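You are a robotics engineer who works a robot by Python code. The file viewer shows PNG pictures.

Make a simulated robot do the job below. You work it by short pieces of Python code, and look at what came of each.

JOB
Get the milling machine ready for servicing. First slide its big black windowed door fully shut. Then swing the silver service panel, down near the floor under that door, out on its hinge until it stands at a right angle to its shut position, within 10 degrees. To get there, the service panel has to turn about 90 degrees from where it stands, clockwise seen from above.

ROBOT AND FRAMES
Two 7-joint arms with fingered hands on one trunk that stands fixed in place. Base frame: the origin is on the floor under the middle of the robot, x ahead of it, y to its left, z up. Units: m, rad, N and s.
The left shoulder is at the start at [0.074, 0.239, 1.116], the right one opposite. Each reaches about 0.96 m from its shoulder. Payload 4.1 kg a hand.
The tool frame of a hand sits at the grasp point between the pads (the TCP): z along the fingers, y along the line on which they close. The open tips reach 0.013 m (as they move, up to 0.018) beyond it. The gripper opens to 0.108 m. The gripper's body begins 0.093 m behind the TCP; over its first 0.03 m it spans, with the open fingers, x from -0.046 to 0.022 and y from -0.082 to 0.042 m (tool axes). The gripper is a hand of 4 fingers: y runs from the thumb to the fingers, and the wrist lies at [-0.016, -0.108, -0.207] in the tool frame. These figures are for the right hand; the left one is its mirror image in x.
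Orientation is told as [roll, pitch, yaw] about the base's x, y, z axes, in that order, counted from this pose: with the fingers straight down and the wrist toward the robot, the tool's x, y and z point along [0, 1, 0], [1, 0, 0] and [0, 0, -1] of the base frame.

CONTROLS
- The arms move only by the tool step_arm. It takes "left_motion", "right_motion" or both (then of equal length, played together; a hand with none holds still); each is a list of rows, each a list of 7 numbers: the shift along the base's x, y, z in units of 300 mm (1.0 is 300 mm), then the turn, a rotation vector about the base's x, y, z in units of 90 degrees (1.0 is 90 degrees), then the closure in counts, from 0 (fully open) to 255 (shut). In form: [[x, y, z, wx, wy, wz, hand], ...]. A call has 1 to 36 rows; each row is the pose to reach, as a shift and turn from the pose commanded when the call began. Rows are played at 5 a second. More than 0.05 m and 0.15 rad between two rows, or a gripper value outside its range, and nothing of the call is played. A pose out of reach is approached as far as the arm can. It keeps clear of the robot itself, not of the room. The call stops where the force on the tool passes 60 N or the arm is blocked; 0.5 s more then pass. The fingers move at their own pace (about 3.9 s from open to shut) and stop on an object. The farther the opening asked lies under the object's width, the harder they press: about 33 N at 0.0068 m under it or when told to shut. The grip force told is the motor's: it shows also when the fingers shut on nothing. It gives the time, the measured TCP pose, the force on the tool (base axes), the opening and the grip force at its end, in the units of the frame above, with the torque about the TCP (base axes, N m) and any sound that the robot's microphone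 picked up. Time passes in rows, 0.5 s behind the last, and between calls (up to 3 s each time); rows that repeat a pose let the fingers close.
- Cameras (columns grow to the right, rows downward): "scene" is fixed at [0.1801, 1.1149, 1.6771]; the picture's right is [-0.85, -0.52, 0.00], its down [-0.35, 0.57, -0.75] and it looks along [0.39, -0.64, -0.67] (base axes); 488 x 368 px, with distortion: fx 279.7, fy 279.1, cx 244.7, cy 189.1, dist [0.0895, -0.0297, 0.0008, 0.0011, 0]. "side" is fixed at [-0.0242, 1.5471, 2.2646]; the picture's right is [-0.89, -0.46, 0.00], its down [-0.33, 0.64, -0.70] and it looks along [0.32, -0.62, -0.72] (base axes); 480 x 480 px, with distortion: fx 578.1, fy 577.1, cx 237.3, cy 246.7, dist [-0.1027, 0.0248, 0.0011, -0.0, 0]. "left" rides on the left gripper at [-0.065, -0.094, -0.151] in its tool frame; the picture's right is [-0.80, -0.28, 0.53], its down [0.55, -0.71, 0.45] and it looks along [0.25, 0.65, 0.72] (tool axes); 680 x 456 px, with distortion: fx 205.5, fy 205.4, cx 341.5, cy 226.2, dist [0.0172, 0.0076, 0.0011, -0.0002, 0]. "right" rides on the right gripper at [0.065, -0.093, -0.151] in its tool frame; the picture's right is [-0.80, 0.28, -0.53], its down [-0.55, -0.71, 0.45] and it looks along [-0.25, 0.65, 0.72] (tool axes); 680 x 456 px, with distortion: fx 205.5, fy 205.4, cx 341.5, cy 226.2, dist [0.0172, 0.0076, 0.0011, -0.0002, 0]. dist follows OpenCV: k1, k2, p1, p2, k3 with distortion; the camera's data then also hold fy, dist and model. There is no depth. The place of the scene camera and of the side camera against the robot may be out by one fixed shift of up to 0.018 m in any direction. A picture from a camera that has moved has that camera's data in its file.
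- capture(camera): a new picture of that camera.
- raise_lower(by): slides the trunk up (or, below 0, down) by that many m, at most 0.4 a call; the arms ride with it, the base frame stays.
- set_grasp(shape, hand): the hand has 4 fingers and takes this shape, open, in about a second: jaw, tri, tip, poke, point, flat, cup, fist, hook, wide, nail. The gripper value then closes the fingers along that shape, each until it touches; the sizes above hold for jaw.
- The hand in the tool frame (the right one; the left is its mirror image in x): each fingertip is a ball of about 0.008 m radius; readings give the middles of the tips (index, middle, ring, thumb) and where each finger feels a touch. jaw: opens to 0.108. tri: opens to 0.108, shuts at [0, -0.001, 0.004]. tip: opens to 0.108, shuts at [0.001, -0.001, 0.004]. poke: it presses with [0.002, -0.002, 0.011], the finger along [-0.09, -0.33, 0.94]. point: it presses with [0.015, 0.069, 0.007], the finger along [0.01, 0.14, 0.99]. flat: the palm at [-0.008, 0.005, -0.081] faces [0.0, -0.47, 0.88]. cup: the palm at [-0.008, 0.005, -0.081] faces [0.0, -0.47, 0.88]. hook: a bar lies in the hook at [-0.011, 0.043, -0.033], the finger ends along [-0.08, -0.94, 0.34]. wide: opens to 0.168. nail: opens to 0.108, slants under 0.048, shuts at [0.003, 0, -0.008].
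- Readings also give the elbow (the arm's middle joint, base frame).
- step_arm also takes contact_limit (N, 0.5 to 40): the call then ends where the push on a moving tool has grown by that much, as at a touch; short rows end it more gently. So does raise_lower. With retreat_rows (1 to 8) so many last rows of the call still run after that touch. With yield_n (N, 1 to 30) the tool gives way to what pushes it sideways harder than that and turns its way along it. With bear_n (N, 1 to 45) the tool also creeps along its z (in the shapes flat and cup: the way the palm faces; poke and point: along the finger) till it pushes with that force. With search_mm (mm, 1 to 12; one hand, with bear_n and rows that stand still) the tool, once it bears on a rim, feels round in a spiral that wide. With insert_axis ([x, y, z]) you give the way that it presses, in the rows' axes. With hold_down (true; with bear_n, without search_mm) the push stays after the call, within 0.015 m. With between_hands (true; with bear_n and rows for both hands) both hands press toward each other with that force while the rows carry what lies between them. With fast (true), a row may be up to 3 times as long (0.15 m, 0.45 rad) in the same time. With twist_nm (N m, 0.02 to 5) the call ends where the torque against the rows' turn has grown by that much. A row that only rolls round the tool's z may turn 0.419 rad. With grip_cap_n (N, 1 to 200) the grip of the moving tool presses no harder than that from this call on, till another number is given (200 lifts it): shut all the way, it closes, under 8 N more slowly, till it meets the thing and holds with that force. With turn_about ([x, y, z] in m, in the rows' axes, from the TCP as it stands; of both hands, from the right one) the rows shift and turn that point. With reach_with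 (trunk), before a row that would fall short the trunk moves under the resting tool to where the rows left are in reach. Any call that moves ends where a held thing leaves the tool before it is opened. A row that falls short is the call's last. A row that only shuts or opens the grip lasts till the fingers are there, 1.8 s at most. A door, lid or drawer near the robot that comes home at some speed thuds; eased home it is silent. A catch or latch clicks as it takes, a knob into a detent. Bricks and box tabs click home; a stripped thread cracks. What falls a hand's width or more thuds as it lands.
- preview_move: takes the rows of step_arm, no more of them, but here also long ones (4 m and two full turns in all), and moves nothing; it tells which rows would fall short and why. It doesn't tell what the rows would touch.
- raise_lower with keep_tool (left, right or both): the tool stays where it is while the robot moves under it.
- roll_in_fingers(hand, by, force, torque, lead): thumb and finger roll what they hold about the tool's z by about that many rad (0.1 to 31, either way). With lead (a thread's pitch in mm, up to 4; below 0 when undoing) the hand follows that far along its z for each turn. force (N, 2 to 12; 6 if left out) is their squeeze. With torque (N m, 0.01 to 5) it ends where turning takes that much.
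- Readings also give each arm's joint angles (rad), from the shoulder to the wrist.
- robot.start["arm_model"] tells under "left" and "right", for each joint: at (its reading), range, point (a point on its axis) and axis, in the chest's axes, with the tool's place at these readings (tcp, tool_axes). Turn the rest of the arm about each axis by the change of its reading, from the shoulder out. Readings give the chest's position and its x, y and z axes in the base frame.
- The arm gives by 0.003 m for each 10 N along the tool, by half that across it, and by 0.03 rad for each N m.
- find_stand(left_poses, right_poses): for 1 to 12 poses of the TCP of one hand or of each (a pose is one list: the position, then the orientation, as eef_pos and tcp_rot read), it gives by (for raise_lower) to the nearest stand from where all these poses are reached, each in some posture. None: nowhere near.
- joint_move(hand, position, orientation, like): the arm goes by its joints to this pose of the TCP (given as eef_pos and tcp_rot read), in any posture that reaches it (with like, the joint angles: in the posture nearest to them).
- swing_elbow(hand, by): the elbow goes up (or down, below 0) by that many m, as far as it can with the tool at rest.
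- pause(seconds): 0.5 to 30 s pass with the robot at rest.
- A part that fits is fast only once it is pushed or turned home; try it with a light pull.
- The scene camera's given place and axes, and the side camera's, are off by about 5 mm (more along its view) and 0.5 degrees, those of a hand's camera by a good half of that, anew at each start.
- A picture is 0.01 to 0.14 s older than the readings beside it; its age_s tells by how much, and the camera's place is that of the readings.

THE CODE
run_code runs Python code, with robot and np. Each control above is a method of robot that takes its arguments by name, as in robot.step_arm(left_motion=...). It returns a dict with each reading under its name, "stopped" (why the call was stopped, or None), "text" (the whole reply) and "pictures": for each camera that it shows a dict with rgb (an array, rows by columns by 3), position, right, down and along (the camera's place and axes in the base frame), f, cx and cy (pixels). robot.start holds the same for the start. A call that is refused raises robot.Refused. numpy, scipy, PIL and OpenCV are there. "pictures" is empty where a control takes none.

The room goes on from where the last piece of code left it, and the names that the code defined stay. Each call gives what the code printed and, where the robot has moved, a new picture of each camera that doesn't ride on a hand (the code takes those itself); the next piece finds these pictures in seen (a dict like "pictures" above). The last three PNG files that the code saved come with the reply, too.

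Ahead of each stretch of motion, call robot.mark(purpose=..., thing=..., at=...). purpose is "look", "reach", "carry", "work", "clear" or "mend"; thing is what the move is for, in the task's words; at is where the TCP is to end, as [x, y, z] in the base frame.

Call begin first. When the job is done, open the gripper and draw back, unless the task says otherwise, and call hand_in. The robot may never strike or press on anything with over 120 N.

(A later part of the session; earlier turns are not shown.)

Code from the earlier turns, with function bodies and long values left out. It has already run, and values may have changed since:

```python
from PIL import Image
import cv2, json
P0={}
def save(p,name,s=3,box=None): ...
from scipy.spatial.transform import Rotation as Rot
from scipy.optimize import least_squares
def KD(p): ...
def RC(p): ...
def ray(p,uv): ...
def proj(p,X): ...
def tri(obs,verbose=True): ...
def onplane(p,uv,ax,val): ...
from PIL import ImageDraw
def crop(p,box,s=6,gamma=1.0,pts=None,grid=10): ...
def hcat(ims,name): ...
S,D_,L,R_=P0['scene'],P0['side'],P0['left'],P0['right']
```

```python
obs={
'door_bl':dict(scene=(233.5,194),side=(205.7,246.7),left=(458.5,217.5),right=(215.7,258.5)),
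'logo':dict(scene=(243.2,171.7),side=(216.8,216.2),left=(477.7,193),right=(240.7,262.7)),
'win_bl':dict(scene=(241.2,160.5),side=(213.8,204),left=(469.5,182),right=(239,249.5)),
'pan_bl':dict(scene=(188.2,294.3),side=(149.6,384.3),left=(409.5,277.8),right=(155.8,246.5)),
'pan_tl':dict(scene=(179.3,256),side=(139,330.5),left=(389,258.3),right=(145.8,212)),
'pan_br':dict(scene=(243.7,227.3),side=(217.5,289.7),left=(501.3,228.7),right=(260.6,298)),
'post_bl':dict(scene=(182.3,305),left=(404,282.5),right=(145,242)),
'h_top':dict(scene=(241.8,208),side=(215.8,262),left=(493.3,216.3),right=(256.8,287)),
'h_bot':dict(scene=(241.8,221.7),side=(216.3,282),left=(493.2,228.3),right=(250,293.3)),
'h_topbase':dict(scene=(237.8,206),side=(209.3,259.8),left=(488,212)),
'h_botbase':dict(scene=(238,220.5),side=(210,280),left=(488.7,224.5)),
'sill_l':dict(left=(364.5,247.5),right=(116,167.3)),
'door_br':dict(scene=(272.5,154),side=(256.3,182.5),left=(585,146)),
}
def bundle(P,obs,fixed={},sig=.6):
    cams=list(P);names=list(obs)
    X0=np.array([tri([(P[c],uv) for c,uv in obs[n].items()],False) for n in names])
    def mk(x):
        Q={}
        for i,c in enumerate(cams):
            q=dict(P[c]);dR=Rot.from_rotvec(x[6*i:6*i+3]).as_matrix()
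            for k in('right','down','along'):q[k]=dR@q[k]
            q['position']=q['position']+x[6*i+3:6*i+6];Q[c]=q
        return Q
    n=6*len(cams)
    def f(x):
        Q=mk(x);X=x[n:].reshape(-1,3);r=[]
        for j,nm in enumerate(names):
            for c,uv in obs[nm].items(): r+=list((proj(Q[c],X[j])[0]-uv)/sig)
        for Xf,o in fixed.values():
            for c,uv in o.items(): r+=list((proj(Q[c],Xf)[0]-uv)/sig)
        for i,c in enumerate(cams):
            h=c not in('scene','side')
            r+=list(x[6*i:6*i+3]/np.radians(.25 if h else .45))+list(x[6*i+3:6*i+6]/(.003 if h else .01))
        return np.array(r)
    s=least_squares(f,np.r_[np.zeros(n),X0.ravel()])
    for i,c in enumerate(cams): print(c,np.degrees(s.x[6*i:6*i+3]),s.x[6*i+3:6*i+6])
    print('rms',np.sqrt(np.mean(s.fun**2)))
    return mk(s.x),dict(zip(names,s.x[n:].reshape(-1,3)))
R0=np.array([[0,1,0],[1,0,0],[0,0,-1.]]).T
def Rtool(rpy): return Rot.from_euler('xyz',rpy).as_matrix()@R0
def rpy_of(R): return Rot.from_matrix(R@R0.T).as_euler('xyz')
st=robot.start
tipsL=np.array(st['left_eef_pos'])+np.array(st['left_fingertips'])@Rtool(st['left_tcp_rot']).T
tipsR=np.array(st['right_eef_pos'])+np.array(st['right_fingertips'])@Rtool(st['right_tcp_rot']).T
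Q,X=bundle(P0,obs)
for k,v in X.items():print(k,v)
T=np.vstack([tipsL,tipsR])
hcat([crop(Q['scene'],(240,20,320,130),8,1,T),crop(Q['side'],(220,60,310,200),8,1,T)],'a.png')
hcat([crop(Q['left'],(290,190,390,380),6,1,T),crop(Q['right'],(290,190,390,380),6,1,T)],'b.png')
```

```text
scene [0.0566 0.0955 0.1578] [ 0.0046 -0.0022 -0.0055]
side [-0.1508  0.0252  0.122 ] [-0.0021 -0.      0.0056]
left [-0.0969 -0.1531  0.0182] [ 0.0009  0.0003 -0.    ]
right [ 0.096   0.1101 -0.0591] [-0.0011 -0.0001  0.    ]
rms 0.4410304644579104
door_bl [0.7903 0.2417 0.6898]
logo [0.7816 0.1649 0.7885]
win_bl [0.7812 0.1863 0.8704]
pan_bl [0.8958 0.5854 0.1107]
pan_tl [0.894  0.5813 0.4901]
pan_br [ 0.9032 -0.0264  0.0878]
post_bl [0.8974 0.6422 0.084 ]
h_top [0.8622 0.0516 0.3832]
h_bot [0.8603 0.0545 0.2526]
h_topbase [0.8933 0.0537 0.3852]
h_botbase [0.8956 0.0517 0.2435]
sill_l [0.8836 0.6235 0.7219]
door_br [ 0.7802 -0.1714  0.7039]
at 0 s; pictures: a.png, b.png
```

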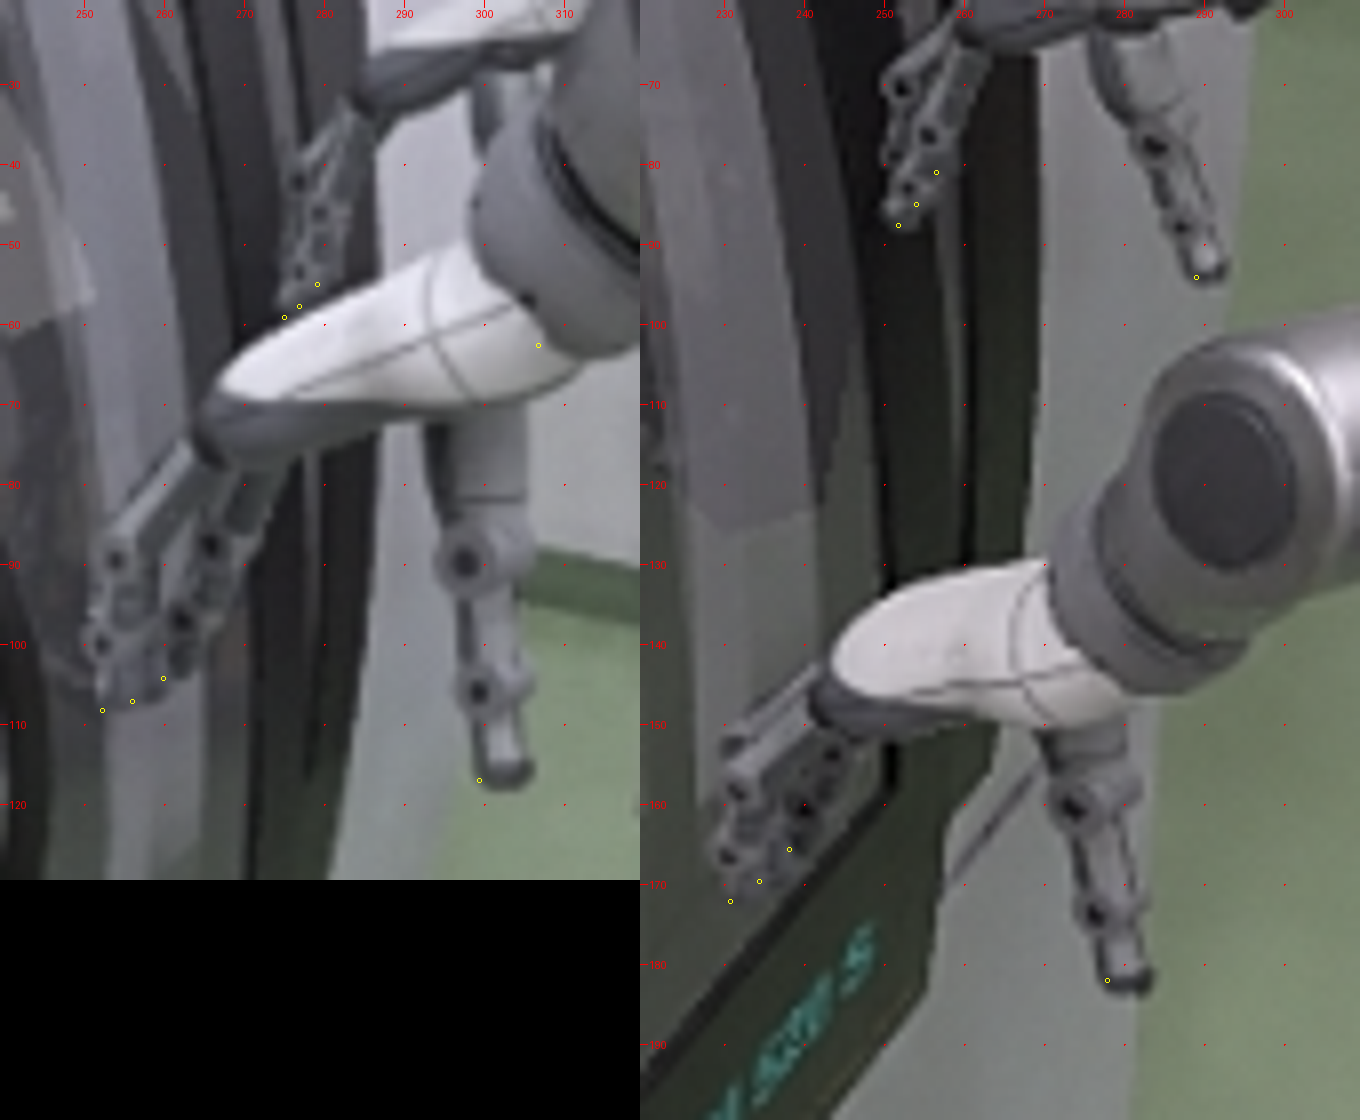

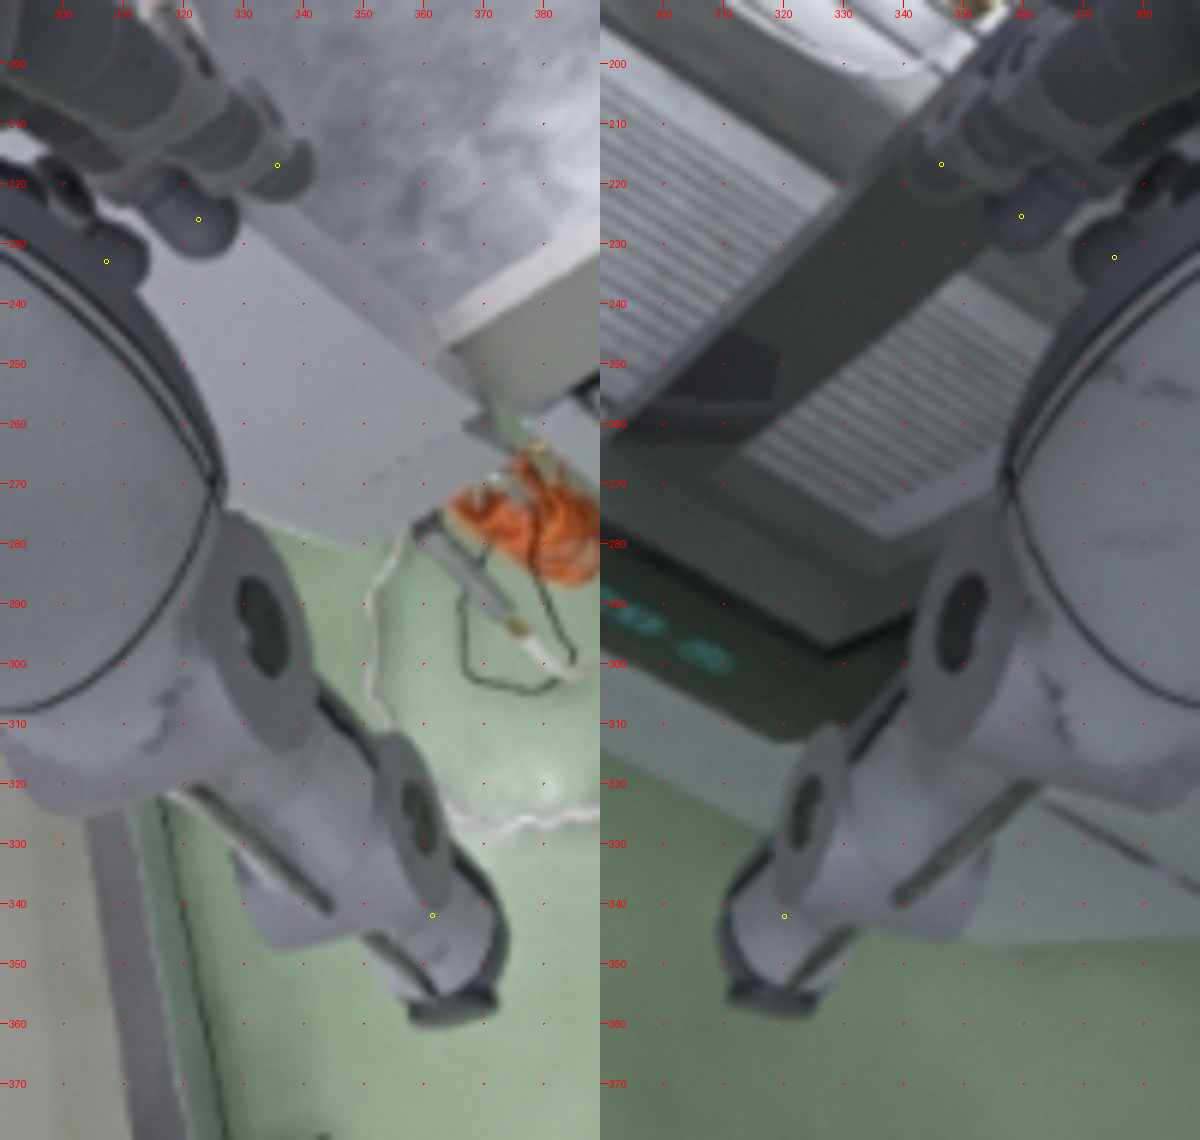

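```python
cl={'left':[(410,27),(420,44),(428,60),(438,80),(445.8,100),(454,130),(455.5,150)],
'right':[(293,88),(278,110),(259,145),(246,170),(236,192),(230.5,210)],
'scene':[(223.3,61),(229.5,70),(235,80),(239,90),(241.5,100),(243,110),(243.3,120),(242,130),(239,137)],
'side':[(189,96),(200,110),(210,130),(215,150),(215.5,160),(213.5,170),(210,177)]}
def arc(x,n=300):
    y,xa,za,Rr=x[:4]
    a=np.linspace(-.9,1.0,n)
    return np.c_[xa+Rr*(1-np.cos(a)),np.full(n,y),za+Rr*np.sin(a)]
def segd(uv,U):
    A=U[:-1];B=U[1:];d=B-A;t=np.clip(((uv-A)*d).sum(1)/(d*d).sum(1),0,1);e=uv-(A+t[:,None]*d);i=np.argmin((e*e).sum(1))
    return np.sign(d[i,0]*e[i,1]-d[i,1]*e[i,0])*np.linalg.norm(e[i])
def f(x):
    A=arc(x);return np.array([segd(np.array(uv),proj(Q[c],A)) for c in cl for uv in cl[c]])
s=least_squares(f,[.225,.74,1.12,.27]);print(s.x,s.fun.round(1))
hx=s.x
for c in ['left','scene','side']:
    print(c);print(np.array([onplane(Q[c],uv,1,hx[0]) for uv in cl[c]]))
print('door front-left edge')
for uv in [(381,62),(400,97),(420,137),(440,178),(458.5,217.5)]: print(onplane(Q['left'],uv,1,.26))
A=arc(hx,20)
hcat([crop(Q['left'],(330,0,500,230),5,.5,A)],'a.png')
hcat([crop(Q['right'],(0,0,380,300),4,.55,A,20)],'b.png')
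hcat([crop(Q['side'],(100,0,290,260),5,.45,A)],'c.png')
```

```text
[0.2238 0.7457 1.1269 0.2567] [-1.  -1.2 -1.6 -0.8 -0.6 -0.4 -0.4  0.5 -0.1  1.1  0.9  0.3 -0.1  1.8  1.7  1.7  1.5  1.1  0.9  0.8  0.9  0.3  0.4  0.4 -0.  -0.   0.2 -0.1 -0.7]
left
[[0.8335 0.2238 1.3159]
 [0.8109 0.2238 1.2916]
 [0.7943 0.2238 1.2672]
 [0.7729 0.2238 1.2349]
 [0.7583 0.2238 1.198 ]
 [0.7472 0.2238 1.1288]
 [0.7554 0.2238 1.0628]]
scene
[[0.8284 0.2238 1.3265]
 [0.8021 0.2238 1.2998]
 [0.7786 0.2238 1.2683]
 [0.7612 0.2238 1.2344]
 [0.7502 0.2238 1.1975]
 [0.7434 0.2238 1.1579]
 [0.7421 0.2238 1.1147]
 [0.7487 0.2238 1.0666]
 [0.7644 0.2238 1.0277]]
side
[[0.8338 0.2238 1.3225]
 [0.7963 0.2238 1.2828]
 [0.7627 0.2238 1.2185]
 [0.7466 0.2238 1.1456]
 [0.7459 0.2238 1.1052]
 [0.7548 0.2238 1.06  ]
 [0.7696 0.2238 1.0243]]
door front-left edge
[0.9332 0.26   1.265 ]
[0.8893 0.26   1.1903]
[0.846  0.26   1.0857]
[0.7974 0.26   0.9506]
[0.7453 0.26   0.7765]
at 0 s; pictures: a.png, b.png, c.png
```

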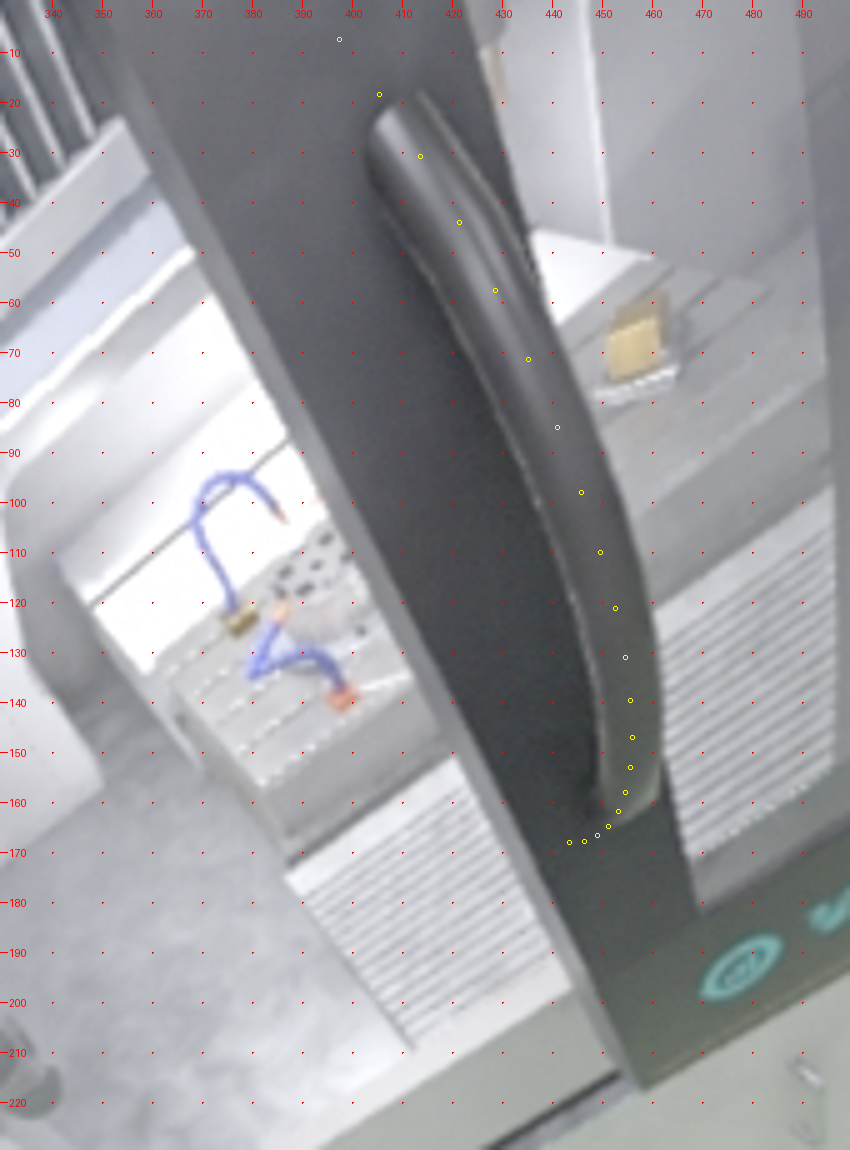

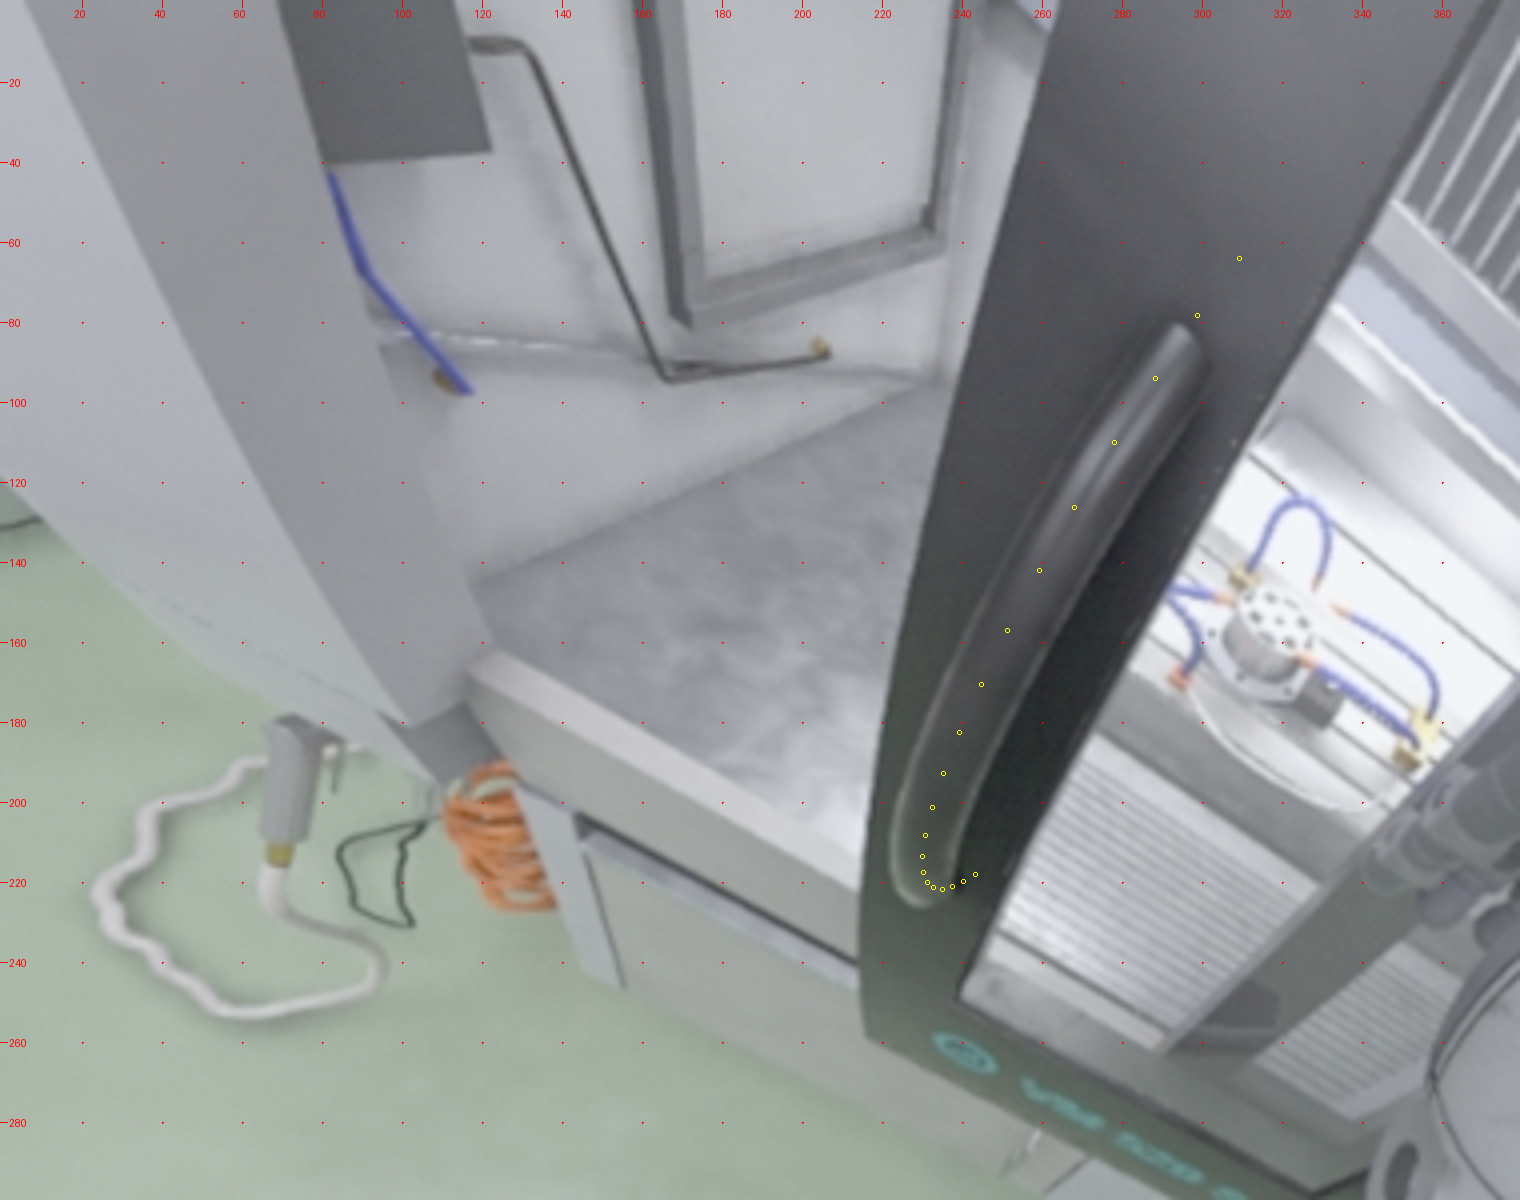

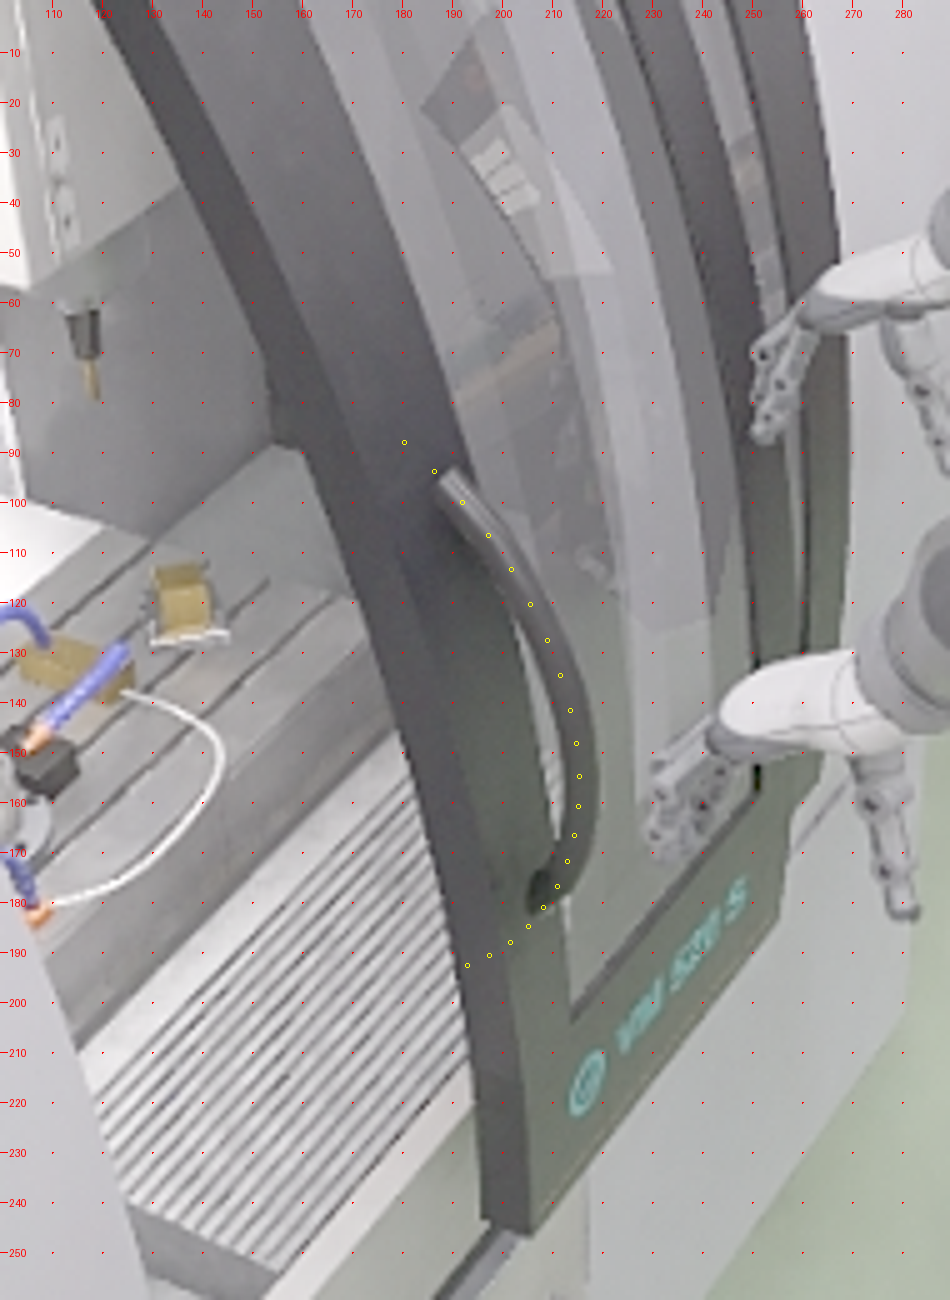

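```python
def curve_match(pa,uva,pb,Ub,rng=(.2,2.0)):
    o,d=ray(pa,uva);ts=np.linspace(*rng,1500);Pp=o+ts[:,None]*d;U=proj(pb,Pp)
    e=np.array([abs(segd(u,np.array(Ub,float))) for u in U]);i=e.argmin();return Pp[i],round(e[i],1)
side_edge=[(130,0),(152,40),(170,80),(185,120),(196,160),(203.5,200),(205.7,246.7)]
for uv in [(264,0),(252,50),(238,100),(225,150),(216.5,200),(214,240)]:
    print('door edge',curve_match(Q['right'],uv,Q['side'],side_edge))
side_win=[(160,0),(176,40),(189,80),(201,120),(209,160),(213.8,204)]
for uv in [(372,0),(348,50),(318,100),(290,150),(262,200),(239,249.5)]:
    print('win edge',curve_match(Q['right'],uv,Q['side'],side_win))
hcat([crop(Q['left'],(80,0,400,290),4,1.6,None,20)],'a.png')
hcat([crop(Q['side'],(0,0,160,380),3,1.3,None,20),crop(Q['scene'],(0,0,200,300),4,1.3,None,20)],'b.png')
```

```text
door edge (array([0.8433, 0.2875, 1.3684]), np.float64(0.1))
door edge (array([0.8308, 0.2843, 1.3212]), np.float64(0.2))
door edge (array([0.8132, 0.2814, 1.2591]), np.float64(0.1))
door edge (array([0.7963, 0.2785, 1.172 ]), np.float64(0.1))
door edge (array([0.7823, 0.2703, 1.039 ]), np.float64(0.1))
door edge (array([0.7806, 0.2565, 0.8469]), np.float64(0.0))
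win edge (array([0.875 , 0.1902, 1.4341]), np.float64(0.1))
win edge (array([0.8631, 0.1873, 1.3873]), np.float64(0.1))
win edge (array([0.8428, 0.1895, 1.3226]), np.float64(0.1))
win edge (array([0.8199, 0.1896, 1.2374]), np.float64(0.1))
win edge (array([0.7972, 0.1912, 1.1074]), np.float64(0.1))
win edge (array([0.7809, 0.1863, 0.8727]), np.float64(0.0))
at 0 s; pictures: a.png, b.png
```

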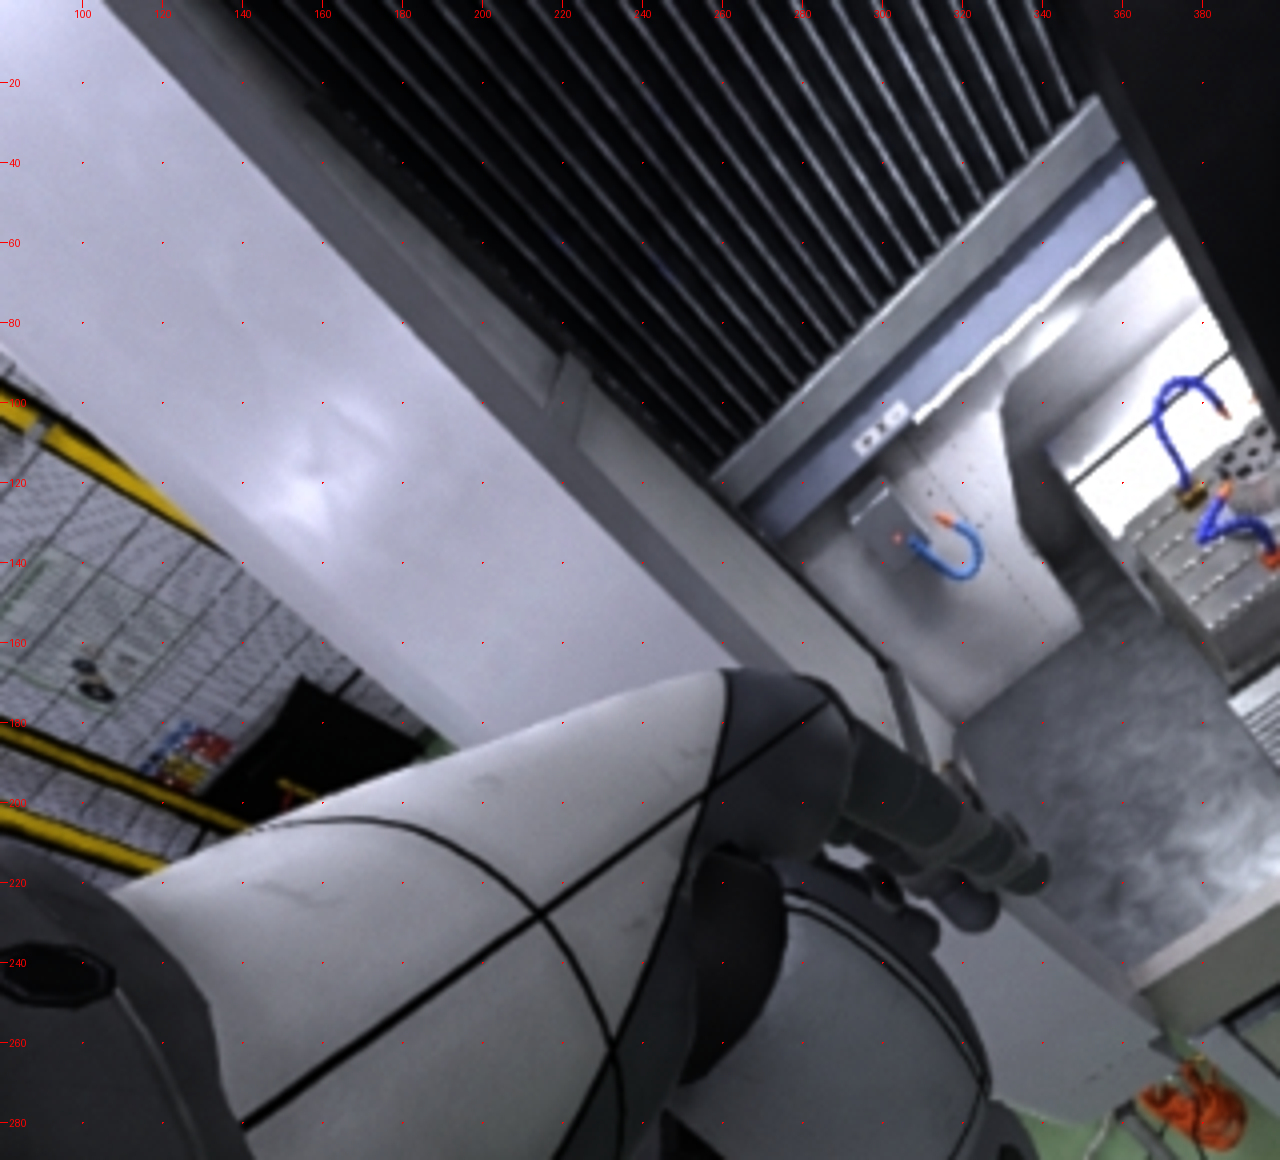

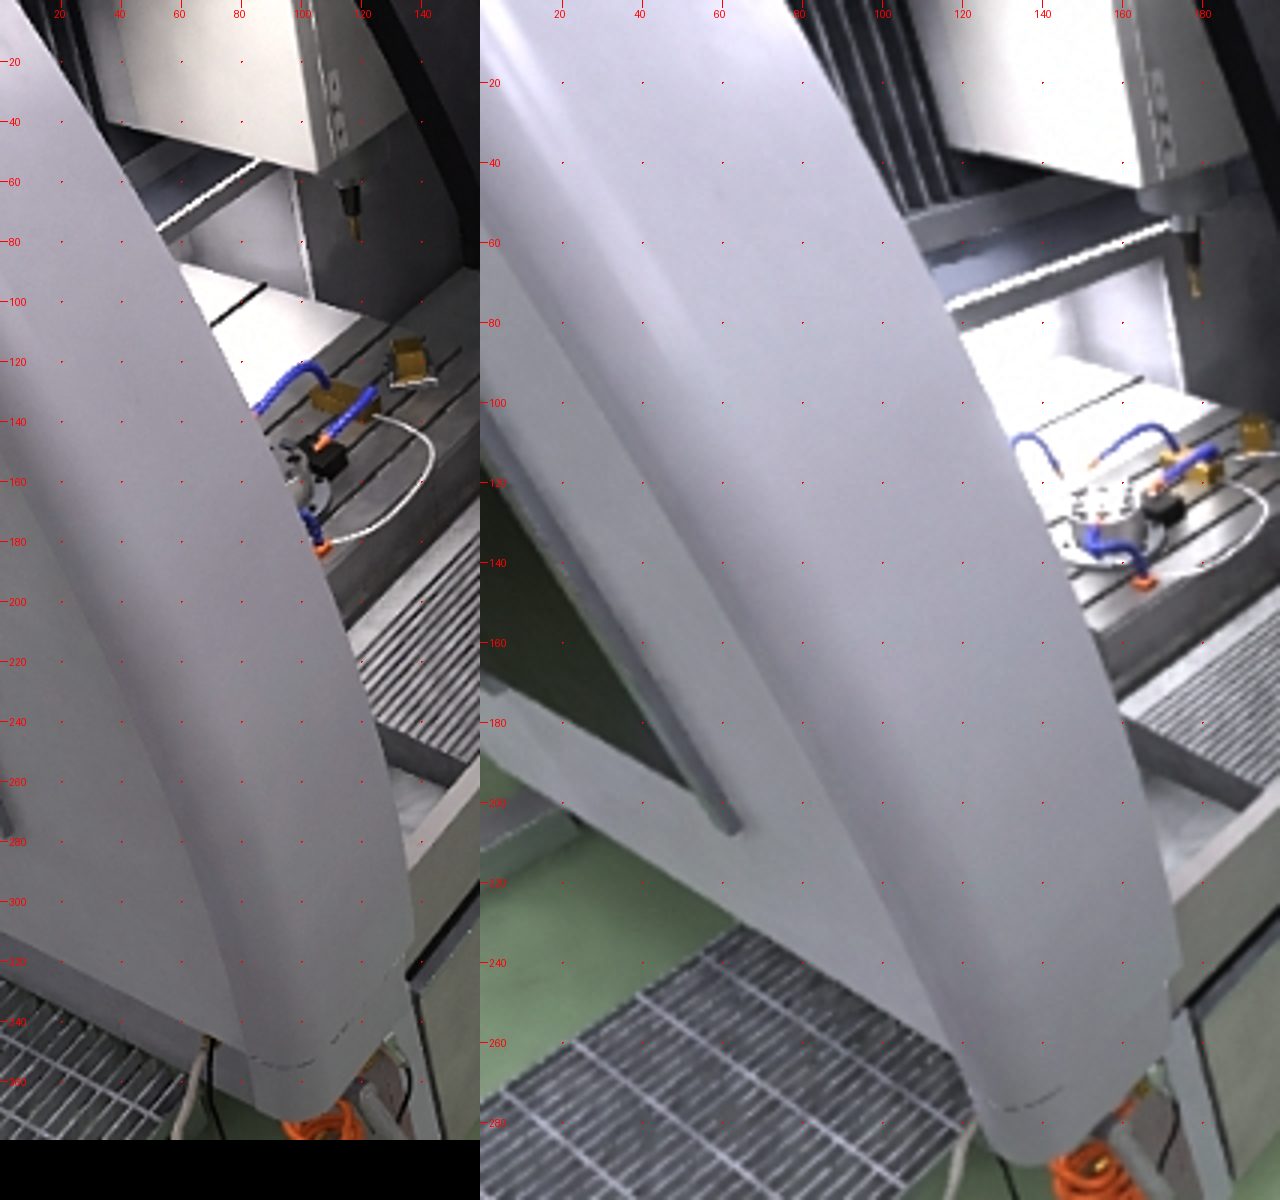

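```python
side_j=[(6.5,0),(34,40),(55,80),(76,120),(96,160),(112,200),(124.5,240),(134,280),(137.5,314)]
left_j=[(105,0),(144,40),(181,80),(219,120),(259,160),(333,229),(368,256)]
for uv in [(10,0),(28,40),(48,80),(69,120),(90,160),(102,181)]:
    print('jamb',curve_match(Q['right'],uv,Q['side'],side_j),curve_match(Q['right'],uv,Q['left'],left_j))
AM=st['arm_model']
def fk(hand,q,chest=None,axes=None,full=False):
    m=AM[hand];Rr=np.eye(3);t=np.zeros(3);pts=[];axs=[]
    for i in range(7):
        p=np.array(m['point'][i]);a=np.array(m['axis'][i]);a/=np.linalg.norm(a)
        pts.append(Rr@p+t);axs.append(Rr@a)
        Ri=Rot.from_rotvec(a*(q[i]-m['at'][i])).as_matrix()
        t=t+Rr@(p-Ri@p);Rr=Rr@Ri
    tcp=Rr@np.array(m['tcp'])+t;Rt=Rr@np.array(m['tool_axes']).T
    C=np.array(st['chest axes'] if axes is None else axes).T;c=np.array(st['chest position'] if chest is None else chest)
    if full: return C@tcp+c,C@Rt,np.array(pts)@C.T+c,np.array(axs)@C.T
    return C@tcp+c,C@Rt
print(fk('left',st['left_joint angles'],full=True))
print(fk('right',st['right_joint angles'],full=True))
# base outline
for uv in [(1186,882),(1055,917),(1003,1022),(1065,1145),(1220,1220),(1360,1180),(1405,1050)]:
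    print(onplane(Q['side'],np.array(uv)/3,2,.27))
for uv in [(985,1112),(1047,1230),(1195,1293)]:
    print(onplane(Q['side'],np.array(uv)/3,2,.03))
print('console corner');tri([(Q['scene'],(975/3,374/3)),(Q['right'],(735/2,(1742-912)/2))])
print('console red');tri([(Q['scene'],(1121/3,302/3)),(Q['side'],(1154/3,335/3))])
print('console btn');tri([(Q['scene'],(1012/3,213/3)),(Q['side'],(1001/3,232/3)),(Q['right'],(970/2,(1812-912)/2))])
```

```text
jamb (array([0.8482, 0.6225, 1.1205]), np.float64(0.1)) (array([0.8487, 0.6234, 1.1199]), np.float64(0.1))
jamb (array([0.842 , 0.6224, 1.0713]), np.float64(0.0)) (array([0.8436, 0.6249, 1.0692]), np.float64(0.0))
jamb (array([0.8376, 0.6216, 1.0075]), np.float64(0.1)) (array([0.8421, 0.6287, 1.0007]), np.float64(0.0))
jamb (array([0.8349, 0.6209, 0.9202]), np.float64(0.1)) (array([0.8395, 0.6282, 0.9119]), np.float64(0.0))
jamb (array([0.8358, 0.6242, 0.7889]), np.float64(0.0)) (array([0.8366, 0.6255, 0.7871]), np.float64(0.0))
jamb (array([0.8401, 0.6279, 0.6893]), np.float64(0.1)) (array([0.8382, 0.6249, 0.6941]), np.float64(2.8))
(array([0.4631, 0.484 , 1.3421]), array([[ 0.0014,  1.    ,  0.0033],
       [ 1.    , -0.0014,  0.0001],
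       [ 0.0001,  0.0033, -1.    ]]), array([[0.0702, 0.1652, 1.1151],
       [0.0747, 0.2387, 1.1155],
       [0.0671, 0.332 , 1.182 ],
       [0.0742, 0.5397, 1.3541],
       [0.1574, 0.5247, 1.4249],
       [0.3542, 0.5004, 1.5487],
       [0.3874, 0.5003, 1.5049]]), array([[-0.0002, -0.9553, -0.2956],
       [ 0.9785, -0.0612,  0.1972],
       [ 0.066 , -0.8123, -0.5795],
       [ 0.6144,  0.4908, -0.6178],
       [-0.7889,  0.377 , -0.4852],
       [-0.302 , -0.9256, -0.2282],
       [-0.6045,  0.0008,  0.7966]]))
(array([0.6224, 0.0691, 1.3235]), array([[ 0.0004,  1.    ,  0.0007],
       [ 1.    , -0.0003, -0.0016],
       [-0.0016,  0.0007, -1.    ]]), array([[ 0.0702, -0.1661,  1.115 ],
       [ 0.088 , -0.2297,  1.1477],
       [ 0.1796, -0.2354,  1.2168],
       [ 0.3911, -0.2176,  1.3834],
       [ 0.4576, -0.158 ,  1.448 ],
       [ 0.514 ,  0.0533,  1.5304],
       [ 0.5471,  0.0532,  1.4865]]), array([[-0.0002, -0.9553,  0.2955],
       [ 0.5745, -0.242 , -0.7819],
       [ 0.7975, -0.0496,  0.6013],
       [-0.5995, -0.1779,  0.7804],
       [ 0.4275,  0.7531,  0.5001],
       [-0.6066,  0.6491, -0.459 ],
       [ 0.6024, -0.0015, -0.7982]]))
[ 0.1041 -0.2428  0.27  ]
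[ 0.2574 -0.0881  0.27  ]
[0.2579 0.1224 0.27  ]
[0.113  0.2693 0.27  ]
[-0.1041  0.2831  0.27  ]
[-0.254   0.1426  0.27  ]
[-0.2623 -0.0908  0.27  ]
[0.2566 0.1172 0.03  ]
[0.1046 0.2597 0.03  ]
[-0.1151  0.2578  0.03  ]
console corner
[ 0.5586 -0.3349  0.8822] res [-1.2  0.1  0.1  0.4]
console red
[ 0.3678 -0.4841  1.0076] res [-0.2 -0.2  0.2  0.1]
console btn
[ 0.5727 -0.3962  1.1472] res [-1.4  0.8 -0.5  0.5  0.5  0.3]
at 0 s; pictures: none, as the robot has not moved
```

```python
from scipy.spatial.transform import Slerp
def Rg(yaw=0,pitch=0):
    B=np.array([[0,0,-1],[0,1,0],[1,0,0.]]).T
    return Rot.from_euler('z',yaw,degrees=True).as_matrix()@Rot.from_euler('y',pitch,degrees=True).as_matrix()@B
def bez(cp,t):
    cp=[np.array(c,float) for c in cp]
    while len(cp)>1: cp=[(1-t)*a+t*b for a,b in zip(cp[:-1],cp[1:])]
    return cp[0]
def ease(n,r=.25):
    t=(np.arange(n)+.5)/n;v=np.minimum(1,np.minimum(t,1-t)/r);return np.cumsum(v)/v.sum()
def path(cp,Ra,Rb,n,rot_end=1.):
    sl=Slerp([0,1],Rot.from_matrix([Ra,Rb]))
    return [(bez(cp,s),sl(min(1,s/rot_end)).as_matrix()) for s in ease(n)]
def rows(poses,p0,Rr0,grip):
    g=np.broadcast_to(grip,(len(poses),))
    out=[list((p-p0)/.3)+list(Rot.from_matrix(R@Rr0.T).as_rotvec()/(np.pi/2))+[float(k)] for (p,R),k in zip(poses,g)]
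    pp=[(p0,Rr0)]+list(poses)
    print('max step',max(np.linalg.norm(a[0]-b[0]) for a,b in zip(pp,pp[1:])).round(3),max(Rot.from_matrix(a[1]@b[1].T).magnitude() for a,b in zip(pp,pp[1:])))
    return [[float(x) for x in r] for r in out]
def pose(r,h='left'): return np.array(r[h+'_eef_pos']),Rtool(r[h+'_tcp_rot'])
def track(hand,q,poses,chest=None,every=4,center=.05):
    q=np.array(q,float);rg=np.array(AM[hand]['range']);mid=rg.mean(1);hw=(rg[:,1]-rg[:,0])/2
    for k,(p,R) in enumerate(poses):
        for it in range(25):
            t,Rt,pts,ax=fk(hand,q,chest,full=True)
            e=np.r_[p-t,.3*Rot.from_matrix(R@Rt.T).as_rotvec()]
            J=np.vstack([np.cross(ax,t-pts).T,.3*ax.T]);Jp=J.T@np.linalg.inv(J@J.T+1e-5*np.eye(6))
            dq=Jp@e+(np.eye(7)-Jp@J)@(-center*((q-mid)/hw)**3)*(it<18)
            q=np.clip(q+np.clip(dq,-.2,.2),rg[:,0],rg[:,1])
        if k%every==0 or k==len(poses)-1: print(k,q.round(2),'err',np.linalg.norm(e).round(3),'elb',pts[3].round(2),'wr',pts[5].round(2))
    return q
p0,Rs=pose(st)
Rd=Rg(0,8); Hc=np.array([.7485,.224,1.168]); pg=Hc+.008*Rd[:,2]; ppre=Hc-.075*Rd[:,2]
A1=path([p0,p0+[.06,-.1,-.12],ppre-.07*Rd[:,2]+[0,.01,-.01],ppre],Rs,Rd,22,.92)
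q=track('left',st['left_joint angles'],A1)
A2=path([ppre,pg],Rd,Rd,5)+path([pg,pg+[0,.38,0]],Rd,Rd,12)
q=track('left',q,A2)
r=robot.preview_move(left_motion=rows(A1+A2[4:],p0,Rs,0));print(r['text'])
qd=q.copy()
for dz in(-.3,-.4,-.5):
    print('dz',dz);ch=np.array(st['chest position'])+[0,0,dz]
    pa=pg+[-.1,.36,dz];Hp=np.array([.865,.053,.325]);hg=np.array([.895,.585,.325])
    q=track('left',qd,path([pa,Hp-[.2,0,0],Hp],Rd,Rg(0,0),20),ch,10)
    arcp=[(hg+Rot.from_euler('z',-a,degrees=True).apply(Hp-hg),Rg(-a,0)) for a in np.arange(5,91,5)]
    q=track('left',q,arcp,ch,3)
print(robot.find_stand(left_poses=[list(map(float,list(p)+list(rpy_of(R)))) for p,R in [(Hp,Rg())]+arcp[2::3]]))
```

```text
0 [ 0.15  2.18  0.52  1.64  2.07 -1.48  0.4 ] err 0.0 elb [0.08 0.54 1.35] wr [0.36 0.5  1.54]
4 [ 0.25  1.98  0.5   1.96  1.81 -1.38  0.88] err 0.0 elb [0.09 0.58 1.29] wr [0.35 0.47 1.48]
8 [ 0.17  1.94  0.35  2.37  1.21 -1.13  1.85] err 0.0 elb [0.1  0.59 1.27] wr [0.35 0.37 1.36]
12 [-0.57  2.3   0.7   2.45  0.6  -1.27  3.  ] err 0.0 elb [0.17 0.52 1.35] wr [0.37 0.26 1.27]
16 [-1.15  2.57  1.48  2.29  0.46 -2.    3.  ] err 0.161 elb [0.3  0.47 1.31] wr [0.39 0.14 1.29]
20 [-1.15  2.57  1.51  2.19  0.46 -2.01  3.  ] err 0.196 elb [0.3  0.46 1.31] wr [0.41 0.14 1.31]
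21 [-1.15  2.57  1.51  2.19  0.46 -2.01  3.  ] err 0.196 elb [0.3  0.46 1.31] wr [0.41 0.14 1.31]
0 [-1.15  2.57  1.51  2.16  0.47 -2.01  3.  ] err 0.202 elb [0.3  0.46 1.31] wr [0.42 0.15 1.32]
4 [-1.15  2.57  1.46  1.95  0.47 -1.87  3.  ] err 0.239 elb [0.3  0.47 1.31] wr [0.48 0.18 1.33]
8 [-1.15  2.57  1.35  1.93  0.35 -1.68  3.  ] err 0.206 elb [0.3  0.47 1.31] wr [0.5  0.19 1.3 ]
12 [-1.15  2.34  1.14  1.79  0.25 -1.25  3.  ] err 0.182 elb [0.24 0.53 1.29] wr [0.53 0.35 1.28]
16 [-1.15  2.24  1.05  1.61  0.18 -0.98  3.  ] err 0.186 elb [0.21 0.55 1.28] wr [0.53 0.46 1.28]
max step 0.083 0.1325745629748994
left hand would fall short: row 15, 16, 17, 18, 19, 20, 21, 22, 23, 24, 25, 26, 27, 28, 29, 30, 31, 32, 33, 34, 35 (row 15: joint 1, 7 at its end (1 is at the shoulder); short by 0.021 m and 0.14 rad; another posture of the arm reaches the last pose; with reach_with the robot looks for a place from which the rows are in reach)
left fingertips at the last pose, as now bent (base frame): [[0.759, 0.664, 1.176], [0.756, 0.663, 1.157], [0.749, 0.664, 1.14], [0.755, 0.541, 1.16]]
dz -0.3
0 [-1.15  2.04  0.93  1.95  0.11 -1.11  3.  ] err 0.142 elb [0.14 0.59 0.96] wr [0.45 0.46 0.9 ]
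10 [-1.15  2.57  1.12  2.02  0.17 -2.01  3.  ] err 0.579 elb [0.3  0.47 1.  ] wr [0.44 0.19 0.87]
19 [-1.15  2.57  1.12  2.09  0.3  -2.01  3.  ] err 0.773 elb [0.3  0.47 1.01] wr [0.49 0.19 0.98]
0 [-1.15  2.57  1.07  2.12  0.13 -2.01  3.  ] err 0.757 elb [0.3  0.47 1.  ] wr [0.46 0.17 0.95]
3 [-1.15  2.57  1.18  2.21 -0.07 -2.01  3.  ] err 0.791 elb [0.3  0.47 1.  ] wr [0.47 0.21 0.87]
6 [-1.15  2.57  0.86  2.28 -0.96 -2.01  3.  ] err 0.813 elb [0.3  0.48 0.99] wr [0.41 0.24 0.79]
9 [-1.15  2.57  0.63  2.14 -1.45 -2.01  3.  ] err 0.783 elb [0.3  0.48 0.99] wr [0.38 0.29 0.73]
12 [-1.15  2.57  0.45  1.9  -1.51 -2.01  3.  ] err 0.767 elb [0.29 0.49 0.99] wr [0.37 0.36 0.69]
15 [-1.15  2.29  0.2   1.88 -1.33 -2.01  3.  ] err 0.839 elb [0.23 0.54 0.97] wr [0.37 0.49 0.67]
17 [-1.15  2.33  0.22  1.59 -1.25 -2.01  3.  ] err 0.81 elb [0.15 0.58 0.95] wr [0.27 0.57 0.64]
dz -0.4
0 [-1.15  2.04  0.93  1.95  0.11 -1.1   3.  ] err 0.141 elb [0.14 0.59 0.86] wr [0.45 0.46 0.8 ]
10 [-1.15  2.57  1.18  2.14  0.19 -2.01  3.  ] err 0.534 elb [0.3  0.47 0.9 ] wr [0.45 0.18 0.82]
19 [-1.15  2.57  1.26  1.8   0.41 -2.01  3.  ] err 0.697 elb [0.3  0.47 0.9 ] wr [0.5  0.2  0.83]
0 [-1.15  2.57  1.21  1.9   0.26 -2.01  3.  ] err 0.67 elb [0.3  0.47 0.9 ] wr [0.47 0.19 0.81]
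3 [-1.15  2.57  1.04  2.11 -0.22 -2.01  3.  ] err 0.616 elb [0.3  0.47 0.9 ] wr [0.38 0.18 0.75]
6 [-1.15  2.57  0.78  2.3  -0.97 -2.01  3.  ] err 0.644 elb [0.3  0.48 0.89] wr [0.33 0.21 0.7 ]
9 [-1.15  2.57  0.61  2.25 -1.35 -2.01  3.  ] err 0.68 elb [0.3  0.48 0.89] wr [0.35 0.28 0.63]
12 [-1.15  2.57  0.33  2.14 -1.42 -2.01  3.  ] err 0.684 elb [0.29 0.49 0.89] wr [0.36 0.34 0.59]
15 [-1.15  2.29  0.15  1.49 -1.69 -1.46  3.  ] err 0.664 elb [0.16 0.58 0.85] wr [0.26 0.61 0.53]
17 [-1.15  2.02 -0.01  1.34 -1.71 -1.57  3.  ] err 0.734 elb [0.11 0.6  0.83] wr [0.18 0.68 0.52]
dz -0.5
0 [-1.15  2.04  0.93  1.95  0.11 -1.1   3.  ] err 0.14 elb [0.14 0.59 0.76] wr [0.45 0.46 0.7 ]
10 [-1.15  2.57  1.25  2.15  0.24 -2.01  3.  ] err 0.469 elb [0.3  0.47 0.8 ] wr [0.45 0.17 0.74]
19 [-1.15  2.57  1.36  2.06  0.36 -2.01  3.  ] err 0.677 elb [0.3  0.47 0.81] wr [0.51 0.2  0.83]
0 [-1.15  2.57  1.18  1.97  0.1  -2.01  3.  ] err 0.595 elb [0.3  0.47 0.81] wr [0.44 0.16 0.76]
3 [-1.15  2.57  1.16  2.27 -0.1  -2.01  3.  ] err 0.561 elb [0.3  0.47 0.8 ] wr [0.4  0.17 0.69]
6 [-1.15  2.57  0.87  2.4  -0.72 -2.01  3.  ] err 0.546 elb [0.3  0.47 0.79] wr [0.33 0.2  0.61]
9 [-1.15  2.57  0.58  2.36 -1.21 -2.01  3.  ] err 0.568 elb [0.3  0.48 0.79] wr [0.31 0.27 0.54]
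12 [-1.15  2.24  0.19  2.09 -1.32 -1.65  3.  ] err 0.555 elb [0.19 0.57 0.76] wr [0.3  0.44 0.47]
15 [-1.15  2.15 -0.12  1.53 -1.44 -1.88  3.  ] err 0.813 elb [0.21 0.55 0.77] wr [0.36 0.68 0.5 ]
17 [-1.15  2.43 -0.24  1.03 -1.87 -1.74  3.  ] err 0.756 elb [0.19 0.56 0.76] wr [0.23 0.77 0.51]
{'stopped': None, 'text': 'by: None', 'by': None, 'pictures': {}}
at 0 s; pictures: scene, side
```

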